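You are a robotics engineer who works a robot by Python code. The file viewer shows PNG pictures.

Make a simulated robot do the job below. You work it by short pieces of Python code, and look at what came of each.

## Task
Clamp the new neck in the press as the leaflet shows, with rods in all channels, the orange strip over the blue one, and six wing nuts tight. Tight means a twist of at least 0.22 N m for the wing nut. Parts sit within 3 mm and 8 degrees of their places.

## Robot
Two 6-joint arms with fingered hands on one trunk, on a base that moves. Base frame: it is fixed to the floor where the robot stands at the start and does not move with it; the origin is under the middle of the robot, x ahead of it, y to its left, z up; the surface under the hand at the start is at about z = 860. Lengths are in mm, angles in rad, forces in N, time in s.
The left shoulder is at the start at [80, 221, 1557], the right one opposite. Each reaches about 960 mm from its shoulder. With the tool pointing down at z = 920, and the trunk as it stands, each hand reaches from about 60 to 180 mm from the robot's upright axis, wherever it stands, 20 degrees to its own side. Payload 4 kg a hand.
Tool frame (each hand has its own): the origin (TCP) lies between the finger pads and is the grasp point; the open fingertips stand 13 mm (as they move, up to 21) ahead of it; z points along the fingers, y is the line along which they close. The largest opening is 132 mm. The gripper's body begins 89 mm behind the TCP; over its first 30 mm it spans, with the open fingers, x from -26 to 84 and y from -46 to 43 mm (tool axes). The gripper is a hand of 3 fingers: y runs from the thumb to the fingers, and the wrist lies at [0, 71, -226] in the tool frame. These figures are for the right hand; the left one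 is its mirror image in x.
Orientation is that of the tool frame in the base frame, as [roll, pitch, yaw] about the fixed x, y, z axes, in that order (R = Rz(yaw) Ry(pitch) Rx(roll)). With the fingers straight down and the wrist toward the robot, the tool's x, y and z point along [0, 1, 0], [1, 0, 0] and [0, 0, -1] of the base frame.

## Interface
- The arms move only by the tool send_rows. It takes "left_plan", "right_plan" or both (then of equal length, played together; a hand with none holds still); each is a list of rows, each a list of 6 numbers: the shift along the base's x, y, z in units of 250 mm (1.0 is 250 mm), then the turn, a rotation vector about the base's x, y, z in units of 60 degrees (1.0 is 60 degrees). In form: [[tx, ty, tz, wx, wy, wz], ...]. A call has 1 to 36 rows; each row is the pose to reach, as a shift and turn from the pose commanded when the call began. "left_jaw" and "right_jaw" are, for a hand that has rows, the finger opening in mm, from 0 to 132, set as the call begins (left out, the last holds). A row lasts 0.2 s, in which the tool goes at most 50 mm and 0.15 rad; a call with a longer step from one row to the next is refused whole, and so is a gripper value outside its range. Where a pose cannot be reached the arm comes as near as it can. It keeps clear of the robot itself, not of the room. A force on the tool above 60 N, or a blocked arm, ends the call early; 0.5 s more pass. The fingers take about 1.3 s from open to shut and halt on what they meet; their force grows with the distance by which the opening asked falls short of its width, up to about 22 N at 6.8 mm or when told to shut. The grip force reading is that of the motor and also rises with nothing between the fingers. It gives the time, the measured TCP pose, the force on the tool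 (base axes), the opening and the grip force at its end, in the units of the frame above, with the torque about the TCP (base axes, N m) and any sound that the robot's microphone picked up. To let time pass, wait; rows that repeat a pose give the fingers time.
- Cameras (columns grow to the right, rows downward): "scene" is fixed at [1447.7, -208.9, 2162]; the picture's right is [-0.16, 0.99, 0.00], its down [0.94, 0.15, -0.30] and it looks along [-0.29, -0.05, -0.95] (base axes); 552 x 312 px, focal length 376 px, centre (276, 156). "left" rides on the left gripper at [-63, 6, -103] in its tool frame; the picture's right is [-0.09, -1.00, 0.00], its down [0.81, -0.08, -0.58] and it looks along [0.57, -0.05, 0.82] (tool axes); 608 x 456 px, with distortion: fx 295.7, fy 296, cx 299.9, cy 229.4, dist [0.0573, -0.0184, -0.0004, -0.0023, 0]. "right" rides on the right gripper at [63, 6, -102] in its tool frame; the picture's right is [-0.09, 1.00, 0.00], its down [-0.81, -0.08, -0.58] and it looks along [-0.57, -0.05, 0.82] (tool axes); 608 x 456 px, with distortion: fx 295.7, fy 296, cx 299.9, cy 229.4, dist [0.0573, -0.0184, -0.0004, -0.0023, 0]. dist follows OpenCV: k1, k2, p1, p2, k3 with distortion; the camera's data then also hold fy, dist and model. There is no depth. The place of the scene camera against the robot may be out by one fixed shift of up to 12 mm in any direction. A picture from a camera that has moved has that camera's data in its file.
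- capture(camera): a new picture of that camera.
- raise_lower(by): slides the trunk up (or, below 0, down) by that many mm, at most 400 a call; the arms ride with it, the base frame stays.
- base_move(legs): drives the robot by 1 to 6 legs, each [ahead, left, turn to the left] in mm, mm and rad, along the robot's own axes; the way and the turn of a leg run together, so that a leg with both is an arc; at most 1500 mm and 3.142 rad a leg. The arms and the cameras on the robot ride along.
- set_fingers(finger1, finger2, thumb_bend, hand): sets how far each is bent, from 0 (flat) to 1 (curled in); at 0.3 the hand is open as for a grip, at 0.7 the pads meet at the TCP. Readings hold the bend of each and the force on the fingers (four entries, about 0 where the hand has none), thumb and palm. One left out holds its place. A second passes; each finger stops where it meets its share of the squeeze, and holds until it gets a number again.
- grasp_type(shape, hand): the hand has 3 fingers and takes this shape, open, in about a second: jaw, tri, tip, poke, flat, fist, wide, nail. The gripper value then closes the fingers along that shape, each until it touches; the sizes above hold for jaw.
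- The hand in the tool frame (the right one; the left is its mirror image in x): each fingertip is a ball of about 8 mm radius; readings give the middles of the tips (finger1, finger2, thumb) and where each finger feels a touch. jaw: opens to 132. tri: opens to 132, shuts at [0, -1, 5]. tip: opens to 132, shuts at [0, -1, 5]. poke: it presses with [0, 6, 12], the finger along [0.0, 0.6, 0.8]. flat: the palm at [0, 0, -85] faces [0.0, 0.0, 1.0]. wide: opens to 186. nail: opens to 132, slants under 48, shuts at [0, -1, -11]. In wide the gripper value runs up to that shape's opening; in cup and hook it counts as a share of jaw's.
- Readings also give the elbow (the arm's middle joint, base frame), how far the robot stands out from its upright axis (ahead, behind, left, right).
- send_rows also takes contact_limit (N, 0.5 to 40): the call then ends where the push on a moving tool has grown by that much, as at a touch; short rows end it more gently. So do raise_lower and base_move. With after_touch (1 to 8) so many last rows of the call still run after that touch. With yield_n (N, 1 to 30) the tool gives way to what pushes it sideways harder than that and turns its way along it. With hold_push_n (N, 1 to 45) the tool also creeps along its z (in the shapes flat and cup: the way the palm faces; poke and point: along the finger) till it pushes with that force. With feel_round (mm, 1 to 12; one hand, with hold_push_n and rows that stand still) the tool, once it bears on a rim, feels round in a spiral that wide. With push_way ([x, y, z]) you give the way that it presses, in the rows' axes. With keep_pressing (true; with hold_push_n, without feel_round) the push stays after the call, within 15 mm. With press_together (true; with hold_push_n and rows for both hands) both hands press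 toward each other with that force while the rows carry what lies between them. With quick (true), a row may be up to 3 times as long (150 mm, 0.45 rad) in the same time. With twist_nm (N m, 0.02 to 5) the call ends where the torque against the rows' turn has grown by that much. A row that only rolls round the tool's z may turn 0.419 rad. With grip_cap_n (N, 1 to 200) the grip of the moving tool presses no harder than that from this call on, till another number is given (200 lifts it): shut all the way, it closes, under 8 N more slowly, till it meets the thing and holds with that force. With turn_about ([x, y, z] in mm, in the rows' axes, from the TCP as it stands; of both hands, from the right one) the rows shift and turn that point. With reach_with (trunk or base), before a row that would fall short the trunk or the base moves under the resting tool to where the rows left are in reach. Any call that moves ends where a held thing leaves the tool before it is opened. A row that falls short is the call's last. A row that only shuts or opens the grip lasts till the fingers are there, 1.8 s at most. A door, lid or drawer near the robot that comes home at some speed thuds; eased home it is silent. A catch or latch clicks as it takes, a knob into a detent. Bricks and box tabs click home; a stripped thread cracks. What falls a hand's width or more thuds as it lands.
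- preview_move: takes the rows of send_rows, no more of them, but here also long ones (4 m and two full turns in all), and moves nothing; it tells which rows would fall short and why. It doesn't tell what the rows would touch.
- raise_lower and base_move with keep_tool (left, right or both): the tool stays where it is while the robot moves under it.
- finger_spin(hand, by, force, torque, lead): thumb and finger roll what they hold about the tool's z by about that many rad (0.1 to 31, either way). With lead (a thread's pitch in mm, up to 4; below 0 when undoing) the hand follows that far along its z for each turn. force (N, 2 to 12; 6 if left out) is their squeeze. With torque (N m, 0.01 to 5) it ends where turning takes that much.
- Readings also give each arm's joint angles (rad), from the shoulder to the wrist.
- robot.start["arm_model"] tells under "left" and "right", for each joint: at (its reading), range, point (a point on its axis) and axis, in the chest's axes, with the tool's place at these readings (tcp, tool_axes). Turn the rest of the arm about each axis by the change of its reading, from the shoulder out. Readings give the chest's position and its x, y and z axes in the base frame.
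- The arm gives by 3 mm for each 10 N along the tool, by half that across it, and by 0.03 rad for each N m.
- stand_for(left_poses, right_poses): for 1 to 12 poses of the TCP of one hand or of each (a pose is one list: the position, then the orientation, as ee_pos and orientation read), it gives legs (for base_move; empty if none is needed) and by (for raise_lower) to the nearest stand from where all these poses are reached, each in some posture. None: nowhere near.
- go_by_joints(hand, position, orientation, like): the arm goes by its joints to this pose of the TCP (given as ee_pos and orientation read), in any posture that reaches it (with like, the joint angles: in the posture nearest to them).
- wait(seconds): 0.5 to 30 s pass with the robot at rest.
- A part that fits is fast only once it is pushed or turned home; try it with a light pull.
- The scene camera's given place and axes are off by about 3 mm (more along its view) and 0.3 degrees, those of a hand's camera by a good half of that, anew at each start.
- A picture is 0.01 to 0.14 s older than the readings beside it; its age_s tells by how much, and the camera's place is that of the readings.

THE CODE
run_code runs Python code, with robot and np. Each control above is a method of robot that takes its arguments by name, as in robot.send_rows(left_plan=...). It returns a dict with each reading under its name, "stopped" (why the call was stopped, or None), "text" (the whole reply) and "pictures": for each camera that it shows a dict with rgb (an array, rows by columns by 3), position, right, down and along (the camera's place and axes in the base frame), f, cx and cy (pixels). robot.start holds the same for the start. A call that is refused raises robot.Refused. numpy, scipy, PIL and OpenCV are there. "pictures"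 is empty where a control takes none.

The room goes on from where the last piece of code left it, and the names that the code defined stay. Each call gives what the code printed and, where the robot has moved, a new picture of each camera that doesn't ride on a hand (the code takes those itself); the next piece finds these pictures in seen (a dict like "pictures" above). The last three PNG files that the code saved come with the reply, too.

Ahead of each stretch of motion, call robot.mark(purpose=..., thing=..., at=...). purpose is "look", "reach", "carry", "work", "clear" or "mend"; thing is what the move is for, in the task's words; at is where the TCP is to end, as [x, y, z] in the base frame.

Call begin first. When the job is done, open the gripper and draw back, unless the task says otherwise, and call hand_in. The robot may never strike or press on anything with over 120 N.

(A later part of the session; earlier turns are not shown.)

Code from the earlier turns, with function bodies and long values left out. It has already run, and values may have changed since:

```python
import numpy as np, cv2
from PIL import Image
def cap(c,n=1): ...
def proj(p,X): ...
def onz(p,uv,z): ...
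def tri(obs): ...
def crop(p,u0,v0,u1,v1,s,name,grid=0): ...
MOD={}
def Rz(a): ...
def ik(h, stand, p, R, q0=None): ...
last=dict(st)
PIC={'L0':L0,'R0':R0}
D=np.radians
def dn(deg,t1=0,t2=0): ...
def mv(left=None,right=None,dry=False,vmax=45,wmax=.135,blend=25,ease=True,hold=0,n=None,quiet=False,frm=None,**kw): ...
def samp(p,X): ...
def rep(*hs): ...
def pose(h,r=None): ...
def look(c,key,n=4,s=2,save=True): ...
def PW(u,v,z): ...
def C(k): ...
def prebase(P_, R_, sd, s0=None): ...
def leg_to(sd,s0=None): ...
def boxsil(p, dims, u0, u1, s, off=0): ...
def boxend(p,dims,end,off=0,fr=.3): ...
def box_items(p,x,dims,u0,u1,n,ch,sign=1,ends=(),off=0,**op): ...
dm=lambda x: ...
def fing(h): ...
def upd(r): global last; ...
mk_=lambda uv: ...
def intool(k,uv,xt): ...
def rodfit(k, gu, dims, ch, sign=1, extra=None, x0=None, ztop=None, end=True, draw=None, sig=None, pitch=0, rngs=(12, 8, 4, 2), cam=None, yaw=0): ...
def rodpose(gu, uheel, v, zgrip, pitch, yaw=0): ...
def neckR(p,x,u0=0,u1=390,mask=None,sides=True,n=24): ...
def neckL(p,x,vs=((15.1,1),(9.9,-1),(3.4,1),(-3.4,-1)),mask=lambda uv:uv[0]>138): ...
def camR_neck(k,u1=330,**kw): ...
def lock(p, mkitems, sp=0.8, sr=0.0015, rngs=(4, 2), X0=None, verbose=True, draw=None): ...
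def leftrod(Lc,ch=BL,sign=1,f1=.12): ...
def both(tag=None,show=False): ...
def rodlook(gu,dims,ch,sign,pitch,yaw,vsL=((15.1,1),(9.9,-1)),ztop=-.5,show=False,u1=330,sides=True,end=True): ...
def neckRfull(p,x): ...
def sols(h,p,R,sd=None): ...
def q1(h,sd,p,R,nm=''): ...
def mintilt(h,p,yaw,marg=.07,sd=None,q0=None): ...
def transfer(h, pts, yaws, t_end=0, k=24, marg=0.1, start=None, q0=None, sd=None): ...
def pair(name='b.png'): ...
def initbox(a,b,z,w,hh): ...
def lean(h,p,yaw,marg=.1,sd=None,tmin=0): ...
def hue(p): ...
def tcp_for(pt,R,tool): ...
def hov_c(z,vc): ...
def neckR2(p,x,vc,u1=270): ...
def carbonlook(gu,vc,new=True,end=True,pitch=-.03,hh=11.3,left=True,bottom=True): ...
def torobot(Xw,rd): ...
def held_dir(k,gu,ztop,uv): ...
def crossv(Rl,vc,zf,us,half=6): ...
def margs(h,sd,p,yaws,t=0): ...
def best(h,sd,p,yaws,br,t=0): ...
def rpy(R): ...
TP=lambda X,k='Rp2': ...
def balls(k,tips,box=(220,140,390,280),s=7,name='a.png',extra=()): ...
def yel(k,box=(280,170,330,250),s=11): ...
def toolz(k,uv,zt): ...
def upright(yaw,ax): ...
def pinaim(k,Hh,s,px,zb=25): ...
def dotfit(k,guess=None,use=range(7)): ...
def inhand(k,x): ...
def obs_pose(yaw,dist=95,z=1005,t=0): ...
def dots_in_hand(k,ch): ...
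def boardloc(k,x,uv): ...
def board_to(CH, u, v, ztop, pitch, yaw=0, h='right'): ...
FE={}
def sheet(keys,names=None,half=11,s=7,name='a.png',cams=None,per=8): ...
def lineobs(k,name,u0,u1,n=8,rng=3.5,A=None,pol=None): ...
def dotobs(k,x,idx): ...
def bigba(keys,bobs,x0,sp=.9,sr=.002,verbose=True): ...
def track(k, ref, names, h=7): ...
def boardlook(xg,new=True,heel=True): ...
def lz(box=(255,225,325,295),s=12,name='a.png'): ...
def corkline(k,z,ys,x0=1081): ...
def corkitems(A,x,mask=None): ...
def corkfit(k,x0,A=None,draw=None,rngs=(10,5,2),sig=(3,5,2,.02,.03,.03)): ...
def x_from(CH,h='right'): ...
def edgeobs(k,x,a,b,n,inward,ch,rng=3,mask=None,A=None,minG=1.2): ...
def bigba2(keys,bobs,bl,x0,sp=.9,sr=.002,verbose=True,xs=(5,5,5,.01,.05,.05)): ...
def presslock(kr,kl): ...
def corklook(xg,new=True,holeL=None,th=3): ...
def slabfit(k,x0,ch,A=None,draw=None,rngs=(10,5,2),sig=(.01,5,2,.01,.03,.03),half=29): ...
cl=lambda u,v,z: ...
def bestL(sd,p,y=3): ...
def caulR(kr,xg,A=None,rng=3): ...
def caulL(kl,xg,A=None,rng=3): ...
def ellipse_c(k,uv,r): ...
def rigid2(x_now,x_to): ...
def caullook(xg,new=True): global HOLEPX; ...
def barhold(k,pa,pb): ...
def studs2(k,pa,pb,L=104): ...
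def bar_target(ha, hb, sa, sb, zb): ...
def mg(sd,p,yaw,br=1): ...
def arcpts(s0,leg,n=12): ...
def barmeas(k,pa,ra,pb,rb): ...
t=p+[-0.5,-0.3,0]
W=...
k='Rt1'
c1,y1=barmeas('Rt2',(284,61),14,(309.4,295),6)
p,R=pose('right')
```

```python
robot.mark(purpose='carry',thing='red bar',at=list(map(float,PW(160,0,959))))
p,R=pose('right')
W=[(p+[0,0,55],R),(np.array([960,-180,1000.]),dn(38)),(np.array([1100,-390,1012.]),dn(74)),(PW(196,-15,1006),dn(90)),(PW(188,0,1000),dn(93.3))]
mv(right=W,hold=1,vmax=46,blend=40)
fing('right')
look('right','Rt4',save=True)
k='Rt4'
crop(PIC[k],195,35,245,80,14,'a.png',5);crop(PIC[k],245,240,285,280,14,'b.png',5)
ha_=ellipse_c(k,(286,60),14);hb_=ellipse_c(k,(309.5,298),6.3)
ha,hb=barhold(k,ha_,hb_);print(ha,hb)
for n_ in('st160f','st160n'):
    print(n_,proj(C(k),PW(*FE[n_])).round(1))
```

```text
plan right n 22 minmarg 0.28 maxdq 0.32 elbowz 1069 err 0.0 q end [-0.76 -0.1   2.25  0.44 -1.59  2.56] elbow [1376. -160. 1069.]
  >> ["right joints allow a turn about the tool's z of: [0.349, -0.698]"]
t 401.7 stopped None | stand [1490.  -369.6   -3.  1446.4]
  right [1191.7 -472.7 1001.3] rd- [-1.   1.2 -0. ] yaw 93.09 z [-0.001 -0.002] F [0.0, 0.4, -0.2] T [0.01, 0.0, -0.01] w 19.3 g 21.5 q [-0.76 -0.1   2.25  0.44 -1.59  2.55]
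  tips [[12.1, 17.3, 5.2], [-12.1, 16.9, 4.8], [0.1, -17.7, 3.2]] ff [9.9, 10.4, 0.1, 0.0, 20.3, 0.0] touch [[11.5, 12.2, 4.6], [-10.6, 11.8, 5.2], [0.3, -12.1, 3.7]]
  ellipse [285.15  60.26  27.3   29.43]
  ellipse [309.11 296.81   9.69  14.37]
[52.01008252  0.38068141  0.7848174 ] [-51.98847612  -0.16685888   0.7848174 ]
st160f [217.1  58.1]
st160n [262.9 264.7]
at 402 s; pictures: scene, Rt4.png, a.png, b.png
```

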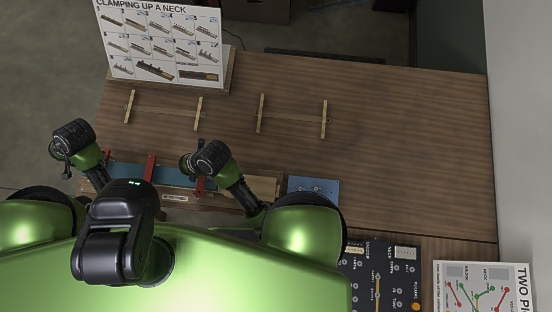

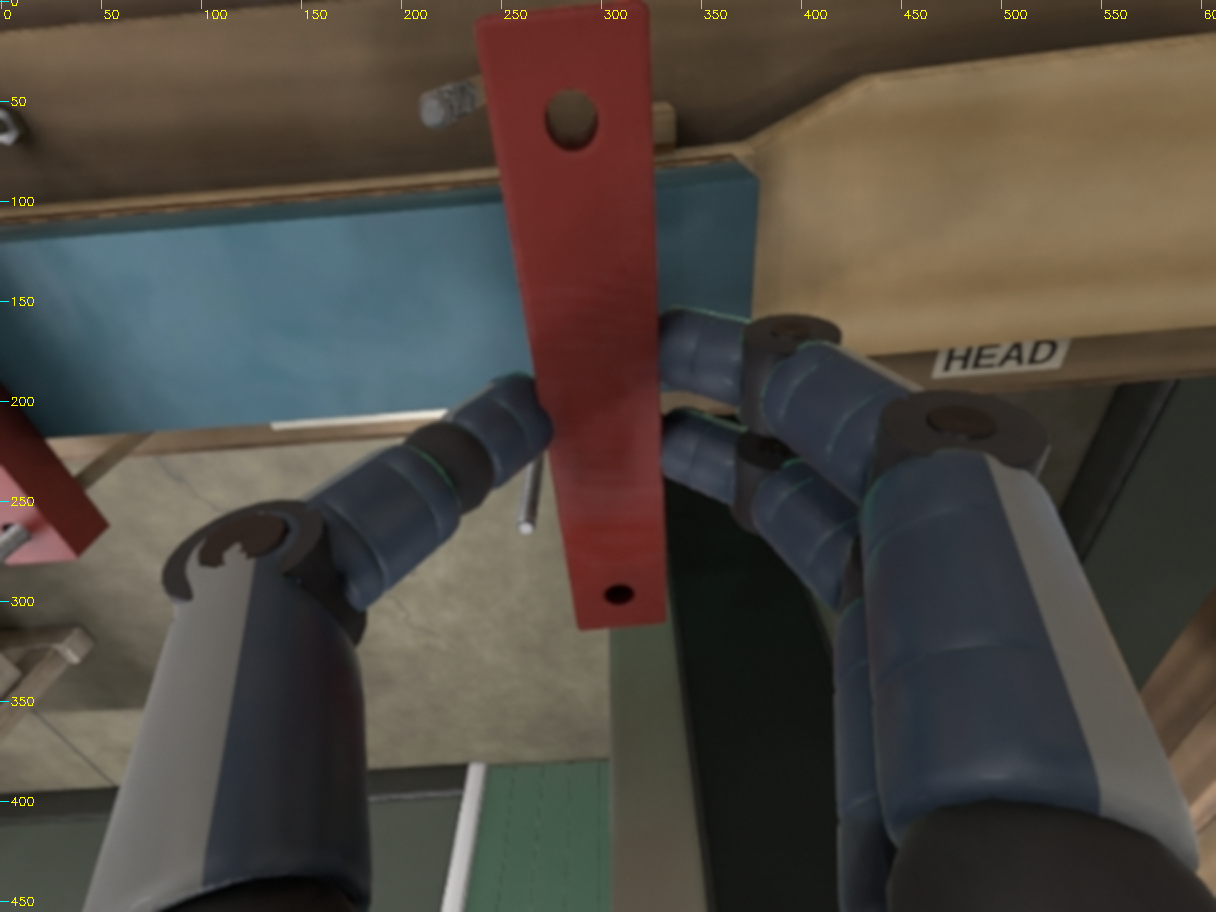

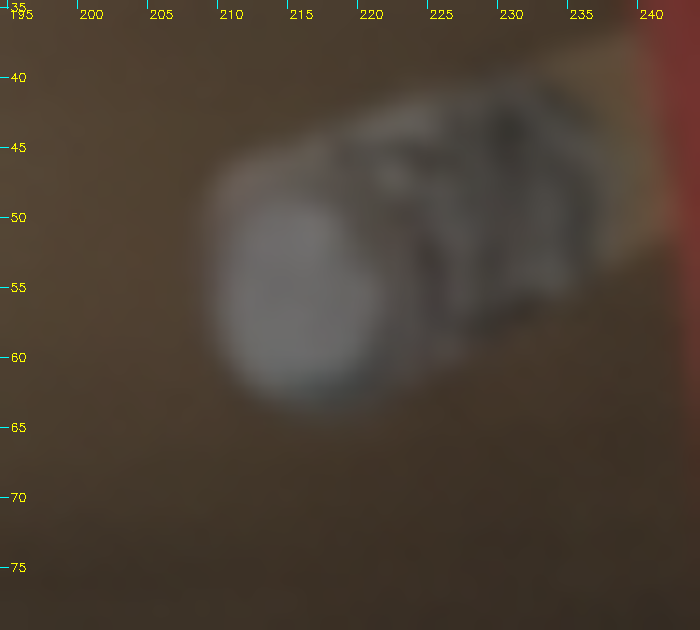

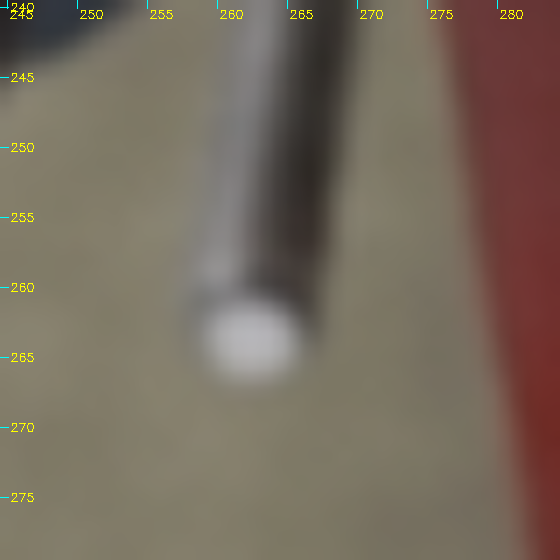

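```python
sa,sb=studs2('Rt4',(215.6,55.4),(262.4,263.7));print(sa,sb)
t,R,yw=bar_target(ha,hb,sa,sb,sa[2]+19.5);print(t,yw)
mv(right=[(t,R)],hold=1,vmax=15)
look('right','Rt5',save=False)
k='Rt5';crop(PIC[k],250,30,325,95,12,'a.png',5)
ha_=ellipse_c(k,(285,60),14);hb_=ellipse_c(k,(309,297),6.3);ha5,hb5=barhold(k,ha_,hb_)
e,R=PIC[k]['ee'];print((e+R@ha5).round(2),(e+R@hb5).round(2),sa.round(2),sb.round(2));print('pred',proj(C(k),sa))
```

```text
[1140.12944185 -502.23405723  974.10121344] [1243.98023083 -496.66506911  974.10121344]
[1192.0719077  -499.55565415  993.60121344] 93.37119319638362
  plan right n 5 minmarg 0.33 maxdq 0.02 elbowz 1069 err 0.0 q end [-0.81 -0.05  2.18  0.42 -1.55  2.58] elbow [1368. -177. 1070.]
  >> ["right joints allow a turn about the tool's z of: [0.349, -0.873]"]
t 403.3 stopped None | stand [1489.9 -369.7   -3.  1446.4]
  right [1191.9 -498.7  993.5] rd- [0.2 0.8 0.7] yaw 93.51 z [0.    0.002] F [-0.3, 0.5, -0.4] T [-0.01, -0.01, -0.02] w 19.2 g 22.5 q [-0.81 -0.05  2.18  0.42 -1.56  2.58]
  ellipse [284.49  60.52  26.59  29.51]
  ellipse [308.26 296.43   9.42  14.19]
[1140.09 -501.72  992.3 ] [1243.94 -496.11  992.34] [1140.13 -502.23  974.1 ] [1243.98 -496.67  974.1 ]
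pred [285.0538363   54.37160707]
at 403 s; pictures: scene, a.png
```

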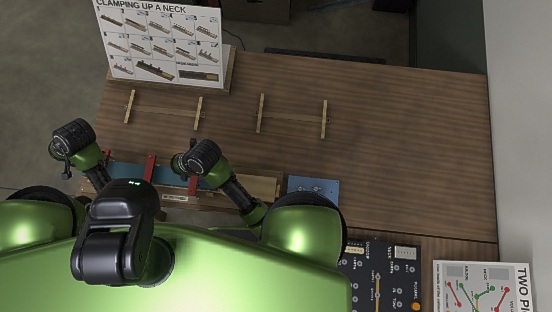

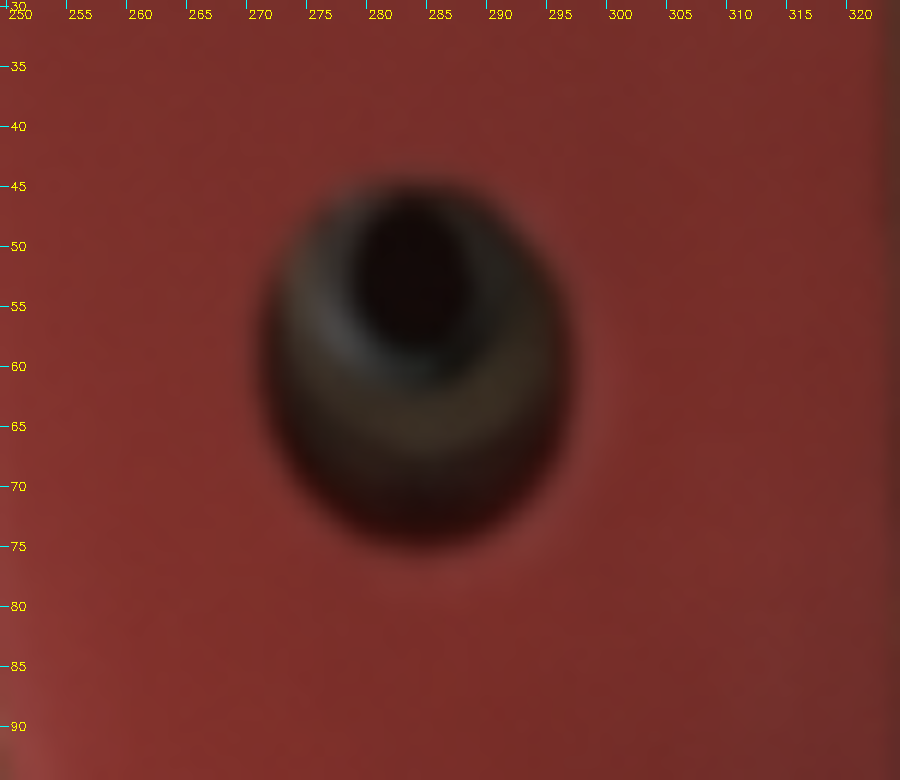

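```python
p,R=pose('right')
s_=onz(C('Rt5'),(283.8,52.3),sa[2]);d=s_-(p+R@ha5);d[2]=0;print(d)
t=p+d*.9
mv(right=[(t-[0,0,2],R),(np.array([t[0],t[1],957.0]),R)],vmax=5,blend=1,contact_limit=3)
fing('right')
look('right','Rt6',save=True)
```

```text
[-0.58405492 -0.91655693  0.        ]
  plan right n 9 minmarg 0.39 maxdq 0.01 elbowz 1069 err 0.0 q end [-0.81 -0.09  2.11  0.42 -1.45  2.53] elbow [1377. -166. 1069.]
  >> ["right joints allow a turn about the tool's z of: [0.349, -0.873]", "stopped in row 9 (right hand): the force on the tool changed by as much as was asked; the commanded pose now lies on the row's line, as far along as the tool got"]
t 405.9 stopped stopped in row 9 (right hand): the force on the tool changed by as much as was asked; the commanded pose now lies on the row's line, as far along as the tool got | stand [1490.  -369.9   -3.  1446.4]
  right [1191.6 -499.1  958.6] rd- [-0.7  0.2  0.9] yaw 93.60 z [0.003 0.003] F [0.4, -0.7, 0.0] T [0.01, -0.04, -0.03] w 19.2 g 21.5 q [-0.8  -0.09  2.11  0.42 -1.46  2.53]
  tips [[12.3, 15.3, 3.5], [-11.4, 16.2, 4.7], [0.5, -18.4, 4.2]] ff [10.8, 10.7, 0.0, 0.0, 21.7, 0.0] touch [[11.7, 11.3, 4.0], [-10.7, 11.0, 4.0], [-0.1, -13.1, 3.8]]
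at 406 s; pictures: scene, Rt6.png
```

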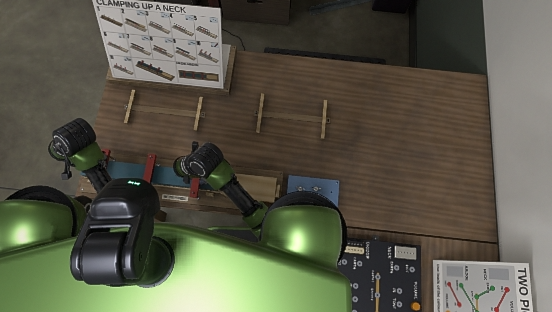

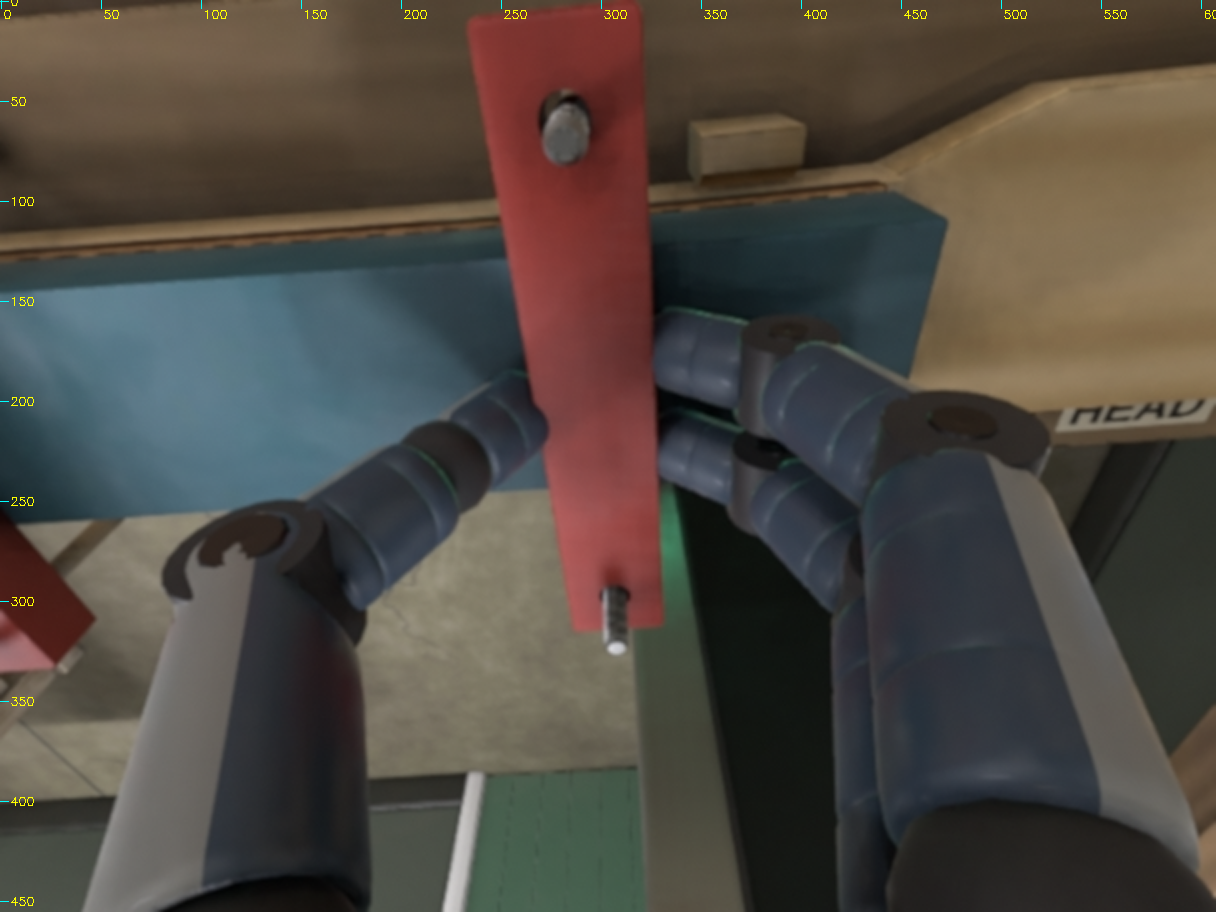

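```python
look('right','Rt6',n=12,save=False)
im=[crop(PIC[k],292,285,324,335,16,None,5) for k in('Rt6','Rs6','Rr6')]
Image.fromarray(np.hstack(im)).save('a.png')
print([k for k in PIC])
for k in('Rp1','Rp2','Rc1'):
    print(k,PIC[k]['ee'][0].round(),proj(C(k),np.array([[1181.5,-64,880],[1146,-97.6,880],[1197,-169,880]])).round())
crop(PIC['Rp1'],0,0,608,456,2,'b.png',50);crop(PIC['Rp2'],0,0,608,456,2,'c.png',50);
```

```text
['L0', 'R0', 'L1', 'R1', 'R2', 'L2', 'S0', 'R3', 'R4', 'L3', 'R5', 'L4', 'R6', 'L5', 'R7', 'L6', 'R8', 'L7', 'R9', 'L8', 'R10', 'R11', 'R12', 'R13', 'R14', 'R15', 'R16', 'L9', 'R17', 'L17', 'R18', 'L18', 'R19', 'L19', 'R20', 'L20', 'R21', 'R22', 'R23', 'R24', 'L21', 'L22', 'L23', 'L24', 'Rb1', 'Rb2', 'Rb3', 'Rb4', 'R25', 'L25', 'R26', 'L26', 'R27', 'L27', 'R28', 'L28', 'R29', 'L29', 'Ra1', 'Ra2', 'Ra3', 'Ra4', 'R30', 'L30', 'R31', 'L31', 'R32', 'L32', 'R33', 'L33', 'R34', 'L34', 'R35', 'L35', 'R36', 'L36', 'Rc1', 'Rp1', 'Lp1', 'Rp2', 'Rp3', 'Rp4', 'Rp5', 'Rp6', 'Rp7', 'Rp8', 'Rp9', 'Rp10', 'Rp11', 'Rp12', 'Rp13', 'Rp14', 'Rp15', 'Rp16', 'Rp17', 'Rp18', 'Rf1', 'Rf2', 'Rf3', 'Rf4', 'Rf5', 'Rf6', 'Rf7', 'Rf8', 'R37', 'L37', 'R38', 'L38', 'R39', 'L39', 'R40', 'L40', 'R41', 'L41', 'R42', 'L42', 'R43', 'L43', 'R44', 'L44', 'R45', 'L45', 'R46', 'L46', 'Rh1', 'Rk1', 'Rk2', 'Rk3', 'Rk4', 'Rk5', 'Rk6', 'Rk7', 'Rk8', 'R47', 'L47', 'R48', 'L48', 'R49', 'L49', 'R50', 'L50', 'R51', 'L51', 'R52', 'L52', 'R53', 'L53', 'Rh2', 'Rt1', 'Rt2', 'Rt3', 'R54', 'L54', 'R55', 'L55', 'R56', 'L56', 'R57', 'L57', 'R58', 'L58', 'R59', 'L59', 'R60', 'L60', 'R61', 'L61', 'Rr1', 'Rr2', 'Rr3', 'Rr4', 'Rr5', 'Rr6', 'Rr7', 'Rs1', 'Rs2', 'Rs3', 'Rs4', 'Rs5', 'Rs6', 'Rt4', 'Rt5', 'Rt6']
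Rp1 [1190.  -69. 1005.] [[288. 116.]
 [245. 160.]
 [307. 232.]]
Rp2 [1148.  -42.  920.] [[357. 211.]
 [290. 253.]
 [350. 329.]]
Rc1 [1035.  145. 1005.] [[387. 323.]
 [351. 336.]
 [372. 372.]]
at 406 s; pictures: a.png, b.png, c.png
```

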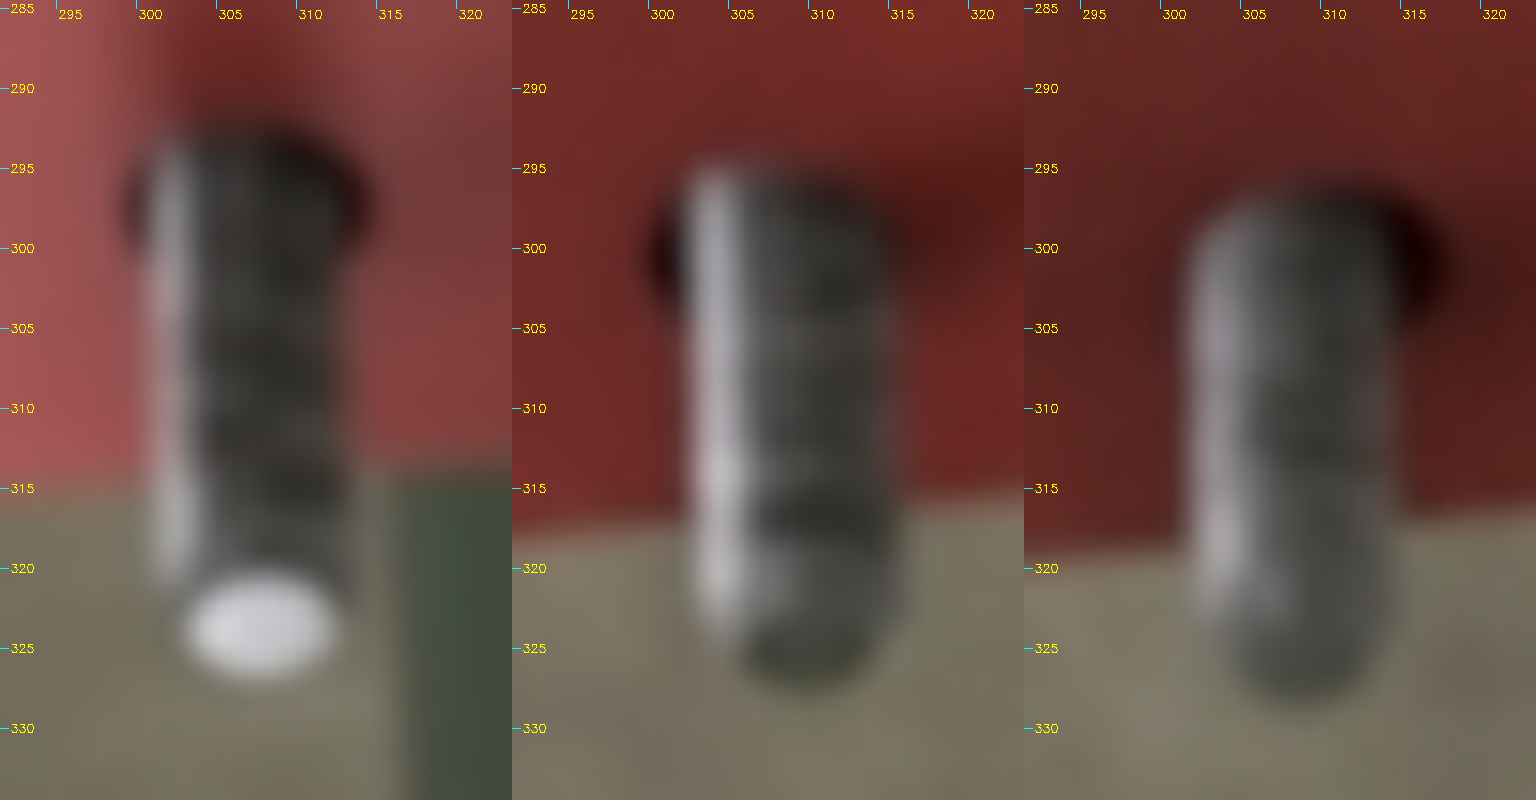

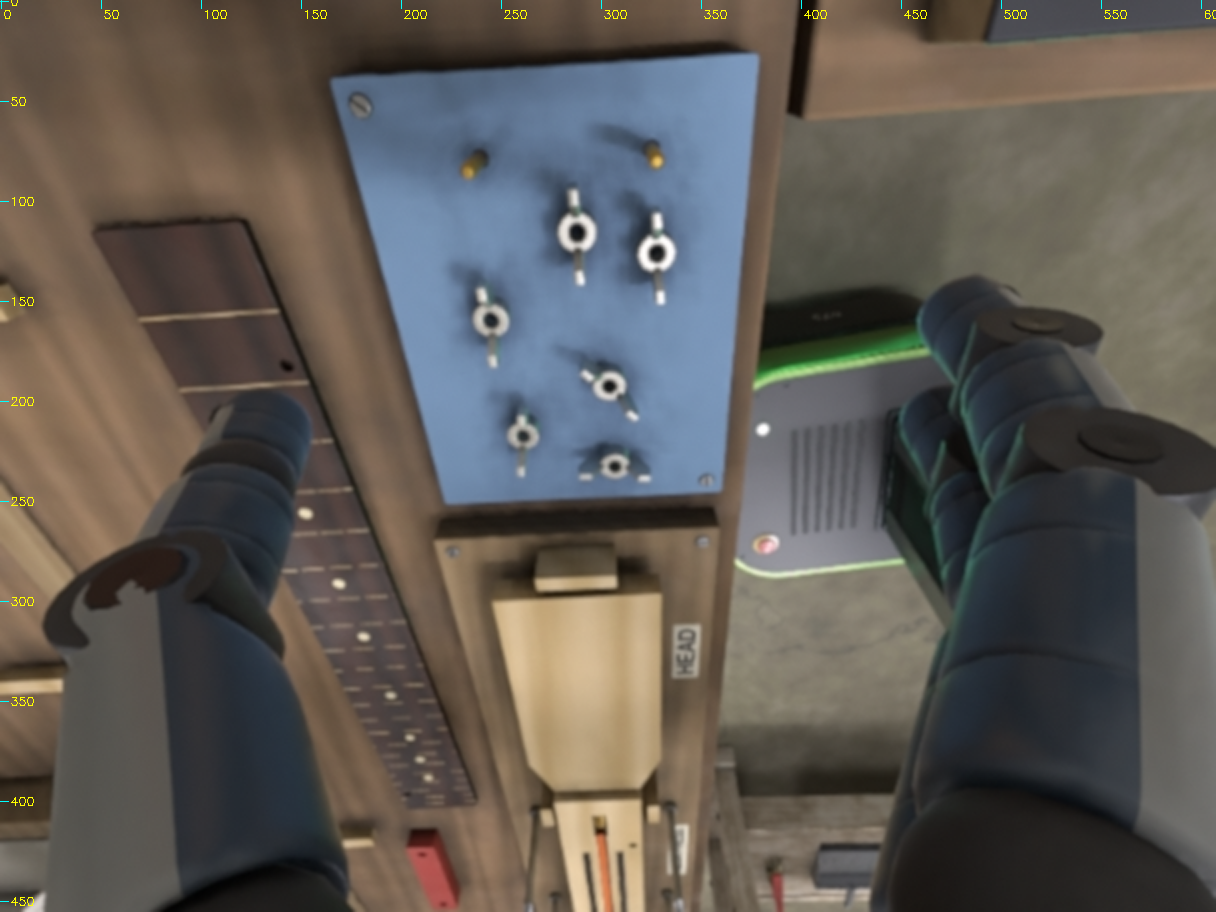

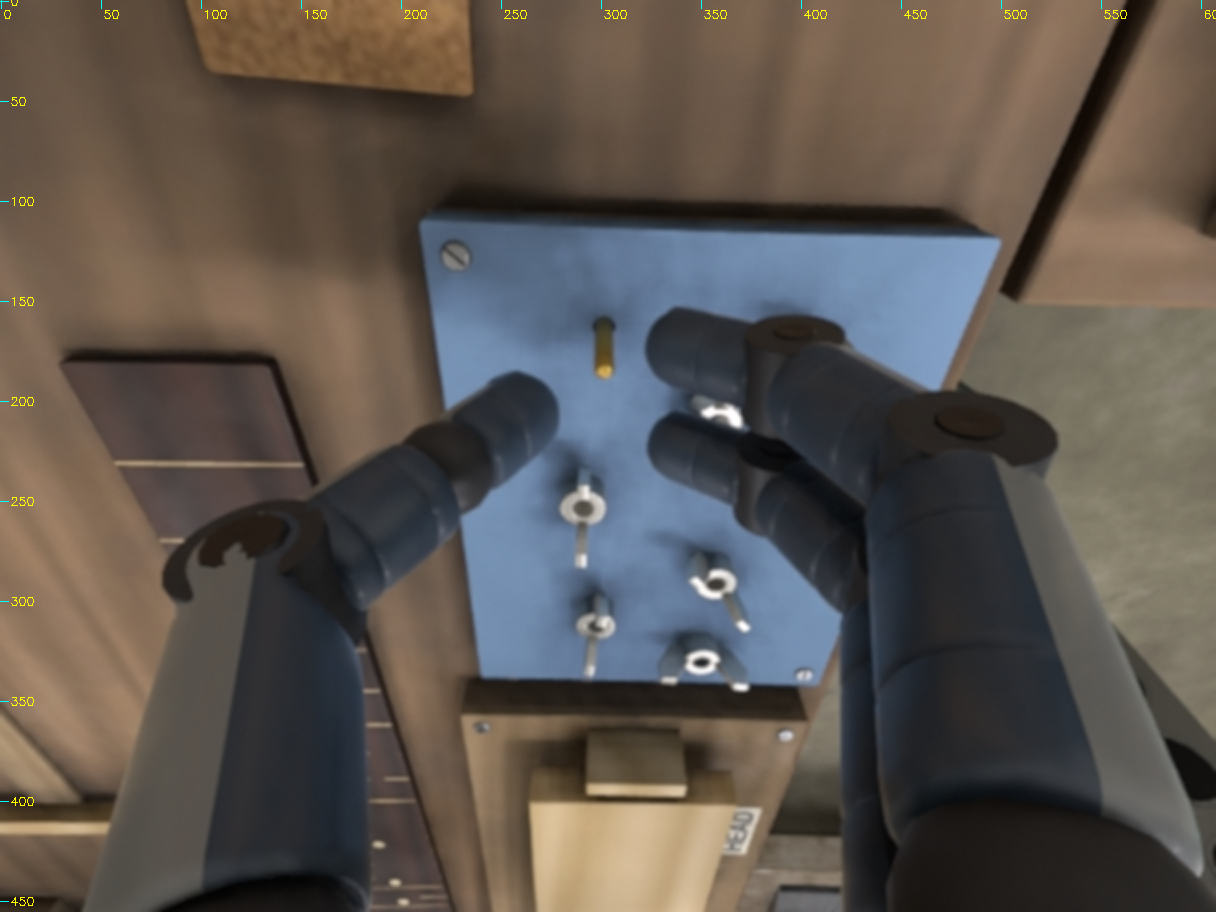

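```python
m=robot.start['arm_model']['right'];print(m)
Rt=np.array(m['tool_axes']).T if 'tool_axes' in m else None
s=cap('scene',10)
im=cv2.resize(s['rgb'][0:95,90:235],None,fx=8,fy=8,interpolation=cv2.INTER_CUBIC);Image.fromarray(im).save('a.png')
import os
print([f for f in os.listdir('.') if f.endswith('.png')][:300])
```

```text
{'at': [0.02042, 1.00618, 0.0, 0.31538, -0.01222, -1.86, -0.01571], 'range': [[-1.8675, 1.8675], [-1.15192, 2.16421], [0.0, 0.0], [0.03491, 2.56563], [-2.86234, 2.86234], [-2.00713, 2.00713], [-3.00197, 3.00197]], 'point': [[147.0, -221.1, 92.4], [142.8, -221.1, -11.1], [235.3, -223.1, -75.1], [472.7, -228.0, -193.3], [566.7, -230.0, -260.9], [789.5, -234.6, -327.4], [751.2, -234.6, -386.0]], 'axis': [[-0.0406, 0.0002, -0.9992], [-0.0205, -0.9998, 0.0006], [0.0, 0.0, 0.0], [-0.0205, -0.9998, 0.0006], [0.9581, -0.0198, -0.2859], [-0.017, -0.9998, 0.0124], [-0.5474, -0.001, -0.8368]], 'slides': [False, False, False, False, False, False, False], 'tcp': [746.1, -235.3, -559.8], 'tool_axes': [[0.0039, 1.0, -0.0038], [0.9929, -0.0034, 0.1186], [0.1185, -0.0042, -0.9929]]}
['R54.png', 'R21.png', 'L4.png', 'R32.png', 'Ra1.png', 'R22.png', 'L32.png', 'R8.png', 'Lp1.png', 'R2.png', 'Rk3.png', 'Rr3.png', 'floorR.png', 'L9.png', 'R25.png', 'L5.png', 'Rf8.png', 'L3.png', 'R24.png', 'R29.png', 'R23.png', 'back.png', 'Rr4.png', 'leaf.png', 'R7.png', 'floor.png', 'a.png', 'Rs6.png', 'Ra3.png', 'R37.png', 'Rf4.png', 'L47.png', 'R56.png', 'Rs4.png', 'Rs1.png', 'L55.png', 'R15.png', 'Rb4.png', 'c.png', 'R47.png', 'Rt3.png', 'L1.png', 'scene.png', 'L30.png', 'L20.png', 'Rf1.png', 'Rf3.png', 'Rp7.png', 'R3.png', 'R6.png', 'Rr1.png', 'R20.png', 'L24.png', 'L54.png', 'Rk1.png', 'R55.png', 'R30.png', 'L21.png', 'Rh1.png', 'Rr7.png', 'Rc1.png', 'Rf2.png', 'R5.png',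 'Rr6.png', 'L37.png', 'R14.png', 'Rt1.png', 'R4.png', 'Rh2.png', 'L29.png', 'Rk2.png', 'L8.png', 'Rp15.png', 'R12.png', 'Rb1.png', 'left.png', 'L6.png', 'L25.png', 'R10.png', 'Rp1.png', 'R13.png', 'Rf6.png', 'Rk4.png', 'o.png', 'Rt6.png', 'R1.png', 'Rf5.png', 'R16.png', 'Rt2.png', 'R11.png', 'L2.png', 'Rp2.png', 'b.png', 'Rt4.png', 'right.png', 'L56.png']
at 406 s; pictures: a.png
```

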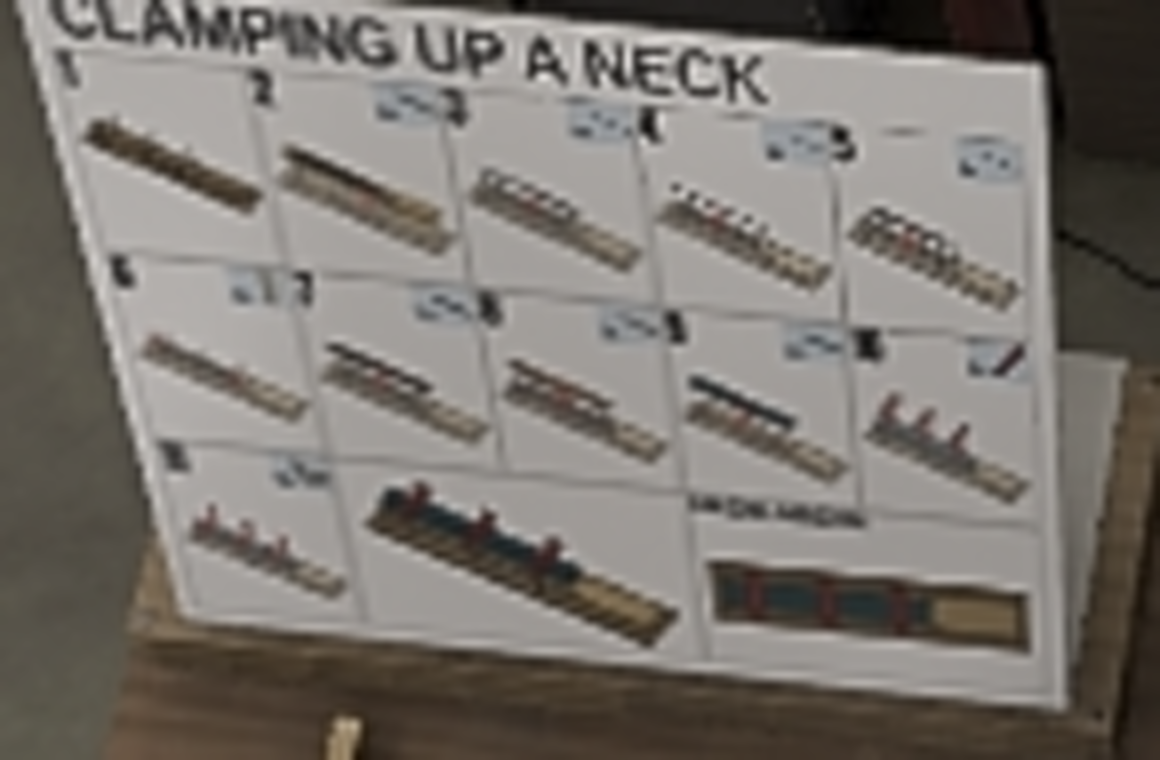

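```python
print(last['text'])
print(robot.start['text'][:3000])
```

```text
clock: 405.9
left_ee_pos: [1219.5, -810.5, 1057.8]
left_orientation: [-3.138, 0.009, -2.999]
left_force: [-0.3, -0.5, -0.5]
left_torque: [-0.03, 0.02, 0.0]
left_width: 69.0
left_finger_force: 0.0
left_shape: jaw
left_bend: [0.49, 0.49, 0.49]
left_finger forces: [0.1, 0.0, 0.1, 0.1, 0.0, 0.1]
left_fingertips: [[-12.4, 42.5, 4.5], [12.2, 43.3, 5.0], [-0.2, -43.5, 3.9]]
left_joint angles: [0.403, -0.082, 0.0, 2.44, -0.698, -1.948, -2.375]
left_elbow: [1436.5, -603.6, 1069.8]
right_ee_pos: [1190.9, -498.9, 959.5]
right_orientation: [3.138, 0.002, -3.081]
right_force: [0.4, -0.7, 0.0]
right_torque: [0.01, -0.04, -0.03]
right_width: 19.2
right_finger_force: 21.5
right_shape: jaw
right_bend: [0.65, 0.65, 0.64]
right_finger forces: [10.8, 10.7, 0.0, 0.0, 21.7, 0.0]
right_fingertips: [[12.3, 15.3, 3.5], [-11.4, 16.2, 4.7], [0.5, -18.4, 4.2]]
right_touch: [[11.7, 11.3, 4.0], [-10.7, 11.0, 4.0], [-0.1, -13.1, 3.8]]
right_joint angles: [-0.803, -0.086, 0.0, 2.108, 0.424, -1.461, 2.529]
right_elbow: [1376.8, -165.3, 1071.2]
right joints allow a turn about the tool's z of: [0.349, -0.873]
trunk travel left (down, up): [-699.0, 141.0]
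robot x, y, heading: [1491.7, -369.0, -3.001]
stands out: [405.0, 290.0, 475.0, 321.0]
chest position: [1490.0, -369.9, 1446.4]
chest axes: [[-0.99, -0.1413, -0.0013], [0.1413, -0.99, -0.0008], [-0.0012, -0.001, 1.0]]
stopped in row 9 (right hand): the force on the tool changed by as much as was asked; the commanded pose now lies on the row's line, as far along as the tool got
clock: 0.0
left_ee_pos: [752.8, 221.4, 1152.3]
left_orientation: [2.45, 0.0, 1.573]
left_force: [-0.4, -0.3, 0.3]
left_torque: [0.0, -0.01, -0.01]
left_width: 131.9
left_finger_force: 0.0
left_shape: jaw
left_bend: [0.3, 0.3, 0.3]
left_finger forces: [0.0, 0.0, 0.0, 0.0, 0.1, 0.1]
left_fingertips: [[-12.3, 74.0, 6.2], [12.3, 74.2, 4.8], [-0.2, -75.8, 3.1]]
left_joint angles: [0.0, 0.799, 0.0, 0.925, 0.0, -1.772, 0.0]
left_elbow: [376.3, 221.9, 1323.3]
right_ee_pos: [663.9, -234.1, 1068.6]
right_orientation: [2.941, 0.004, 1.568]
right_force: [0.0, -0.2, 0.7]
right_torque: [0.0, -0.01, -0.01]
right_width: 131.9
right_finger_force: 0.0
right_shape: jaw
right_bend: [0.3, 0.3, 0.3]
right_finger forces: [0.0, 0.1, 0.1, 0.1, 0.0, 0.0]
right_fingertips: [[11.1, 74.0, 4.9], [-11.8, 74.2, 4.7], [0.3, -75.2, 3.7]]
right_joint angles: [0.021, 1.005, 0.0, 0.316, -0.012, -1.861, -0.016]
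right_elbow: [416.8, -227.7, 1388.0]
trunk travel left (down, up): [-810.0, 30.0]
robot x, y, heading: [-2.4, -1.0, -0.008]
stands out: [825.0, 300.0, 293.0, 294.0]
chest position: [-62.9, -0.1, 1562.1]
chest axes: [[0.9992, 0.0, 0.0406], [0.0, 1.0, -0.0002], [-0.0406, 0.0002, 0.9992]]
at 406 s; pictures: none, as the robot has not moved
```

```python
def yawrange(h,sd,p,y0,br=1,step=10,mm=.06):
    # continuous range of yaw around y0 (deg)
    d=np.array(p)[:2]+71*np.array([np.cos(D(y0)),np.sin(D(y0))])-(np.array(sd[:2])+Rz(sd[2])[:2,:2]@MOD[h]['pt'][0][:2])
    a=(np.arctan2(d[1],d[0])-sd[2]+np.pi)%(2*np.pi)-np.pi
    o0=ik(h,sd,p,dn(y0),np.array([np.clip(a*MOD[h]['ax'][0][2],-1.8,1.8),.3,1.3,.5*br,-1.4,2.1*br]))[0]
    if o0['ep']>1 or o0['er']>.005 or o0['marg']<mm:return None
    out=[]
    for s in(-1,1):
        q=o0['q'];y=y0
        while abs(y-y0)<400:
            o=ik(h,sd,p,dn(y+s*step),q)[0]
            if o['ep']>1 or o['er']>.005 or o['marg']<mm:break
            q=o['q'];y+=s*step
        out.append(y)
    return out
for cz in(1585,1550):
  for z in(990,962,881):
    print(cz,z,[(d,yawrange('right',(80+d,-221,D(180),cz),(0,0,z),60)) for d in(350,400,440,470,500,520,540,570,600)])
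```

```text
1585 990 [(350, [10, 100]), (400, [10, 100]), (440, [10, 110]), (470, [10, 110]), (500, [10, 120]), (520, [10, 120]), (540, [10, 140]), (570, [10, 130]), (600, [10, 100])]
1585 962 [(350, [10, 110]), (400, [10, 110]), (440, [10, 110]), (470, [10, 120]), (500, [10, 130]), (520, [10, 150]), (540, [10, 150]), (570, [10, 110]), (600, [10, 80])]
1585 881 [(350, [10, 140]), (400, [10, 150]), (440, [10, 350]), (470, [10, 350]), (500, [10, 120]), (520, [10, 100]), (540, [10, 80]), (570, [10, 60]), (600, None)]
1550 990 [(350, [10, 90]), (400, [10, 90]), (440, [10, 100]), (470, [10, 100]), (500, [10, 110]), (520, [10, 110]), (540, [10, 110]), (570, [10, 140]), (600, [10, 120])]
1550 962 [(350, [10, 100]), (400, [10, 100]), (440, [10, 100]), (470, [10, 110]), (500, [10, 110]), (520, [10, 120]), (540, [10, 130]), (570, [10, 130]), (600, [10, 100])]
1550 881 [(350, [10, 120]), (400, [10, 130]), (440, [10, 140]), (470, [10, 160]), (500, [10, 190]), (520, [10, 130]), (540, [10, 110]), (570, [10, 80]), (600, [10, 60])]
at 406 s; pictures: none, as the robot has not moved
```

```python
def gam(k,g=.8):
    p_=dict(PIC[k]);p_['rgb']=(255*(np.clip(PIC[k]['rgbf'],0,255)/255)**g).astype(np.uint8);return p_
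ks=['Rp2','Rp3','Rp4','Rp11','Rp12','Rp13','Rp14']
for k in PIC:
    if k[0] in 'RL' and 'ee' in PIC[k]:
        uv=proj(C(k),np.array([1197,-169,880.]));d=np.linalg.norm(C(k)['position']-[1197,-169,880])
        if d<330 and 0<uv[0]<608 and 0<uv[1]<456: print(k,uv.round(),round(d),PIC[k]['ee'][0].round())
crop(gam('Rp2'),270,225,390,355,9,'a.png',10);
```

```text
Rp1 [307. 232.] 279 [1190.  -69. 1005.]
Rp2 [350. 329.] 243 [1148.  -42.  920.]
Rp3 [356. 373.] 232 [1147.  -35.  890.]
Rp4 [356. 373.] 232 [1148.  -35.  890.]
Rp5 [352. 350.] 241 [1148.  -35.  907.]
Rp6 [352. 350.] 241 [1148.  -35.  907.]
Rp12 [270. 342.] 240 [1208.  -32.  912.]
Rp13 [266. 373.] 228 [1208.  -32.  889.]
Rp14 [270. 339.] 242 [1208.  -32.  915.]
at 406 s; pictures: a.png
```

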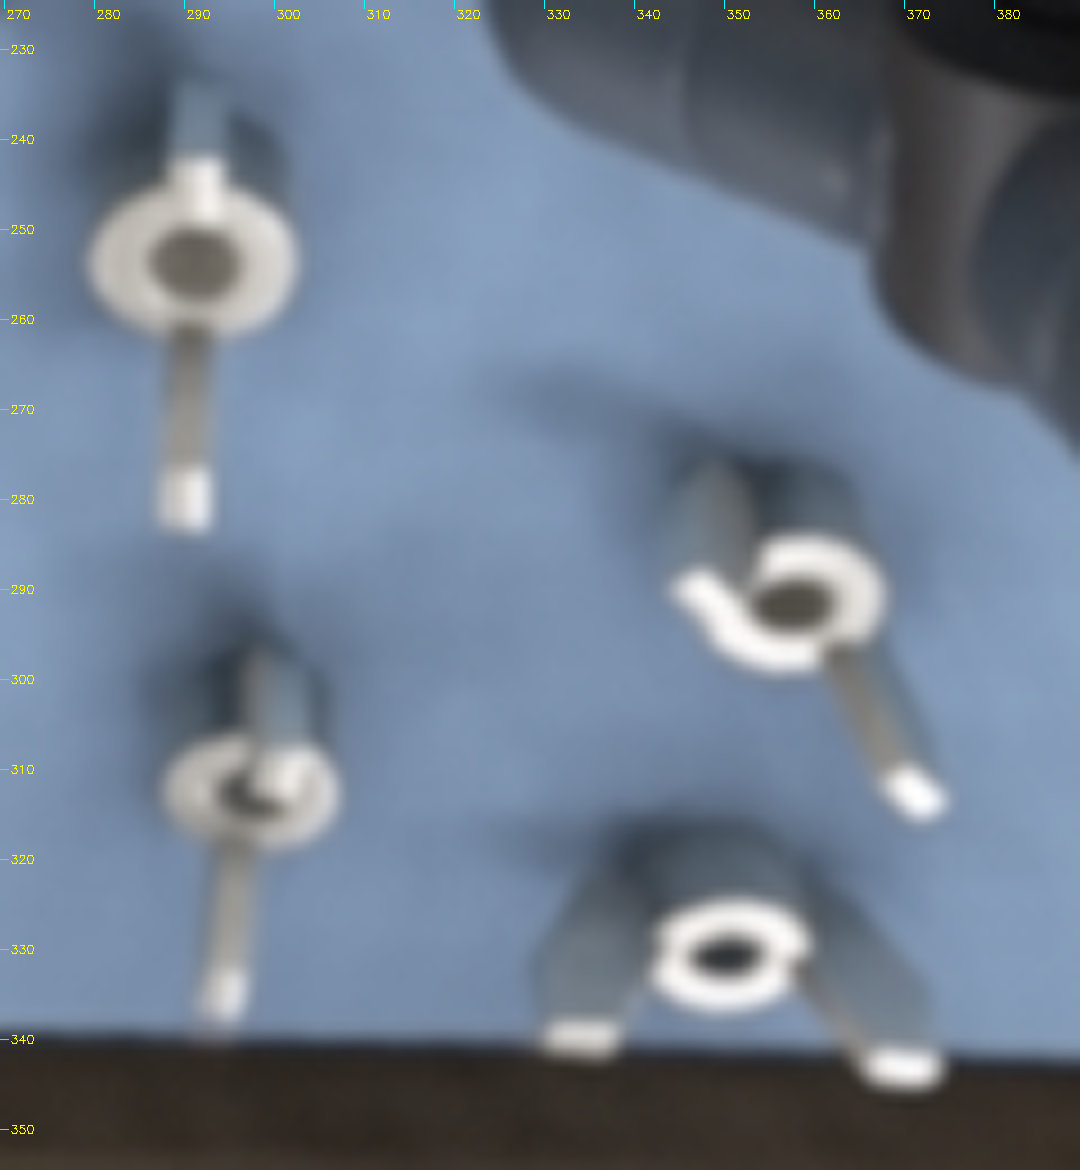

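```python
A1,A2=C('Rp1'),C('Rp2')
obs={'A':[(288,116)],'B':[(328,126)],'C':[(245.3,160.2),(291.2,253.8)],'D':[(261.3,218),(297.3,312.5)],'E':[(304.3,192.8),(357.7,291.7)],'F':[(307,233),(350.3,330.8)]}
for n_,o in obs.items():
    print(n_,onz(A1,o[0],880.5).round(1), tri([(A1,o[0]),(A2,o[1])]) if len(o)>1 else '')
cF=onz(A2,(350.3,330.8),880.5)
wl,wr=onz(A2,(334,339.8),889.6),onz(A2,(369.8,343),889.6);print(cF,wl,wr)
ax=wr-wl;ax/=np.linalg.norm(ax)
ims=[]
for k in('Rp2','Rp3','Rp13'):
    A=C(k);s=16
    us=np.arange(-22,22,1/s);zs=np.arange(24,-4,-1/s)
    X=np.array([cF[0],cF[1],872.5])+us[None,:,None]*ax+zs[:,None,None]*np.array([0,0,1.])+np.array([0,1.5,0])
    im=np.clip(samp(A,X),0,255).astype(np.uint8).copy()
    for u in range(-20,21,4):cv2.line(im,(int((u+22)*s),0),(int((u+22)*s),10),(255,255,0));cv2.putText(im,str(u),(int((u+22)*s),22),0,.4,(255,255,0))
    for z in range(0,21,4):cv2.line(im,(0,int((24-z)*s)),(10,int((24-z)*s)),(255,255,0));cv2.putText(im,str(z),(12,int((24-z)*s)+4),0,.4,(255,255,0))
    ims.append(im)
Image.fromarray(np.vstack(ims)).save('a.png')
```

```text
A [1181.5  -64.   880.5] 
B [1211.2  -71.1  880.5] 
C [1146.5  -97.7  880.5] (array([1146.76821003,  -97.35700719,  881.30759797]), [array([ 0.1, -0.1]), array([-0.1,  0.1])])
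D [1155.  -152.6  880.5] (array([1155.05493954, -152.18071528,  881.12467011]), [array([-0.,  0.]), array([ 0., -0.])])
E [1193.9 -126.9  880.5] (array([1193.92226406, -125.97538324,  882.16039736]), [array([ 0.1, -0.1]), array([-0.1,  0.1])])
F [1196.7 -169.5  880.5] (array([1196.67516632, -168.34744149,  882.06070619]), [array([ 0., -0.]), array([-0.,  0.])])
[1197.29177731 -170.44254095  880.5       ] [1183.7378604  -169.72077282  889.6       ] [1210.73784667 -170.9930636   889.6       ]
at 406 s; pictures: a.png
```

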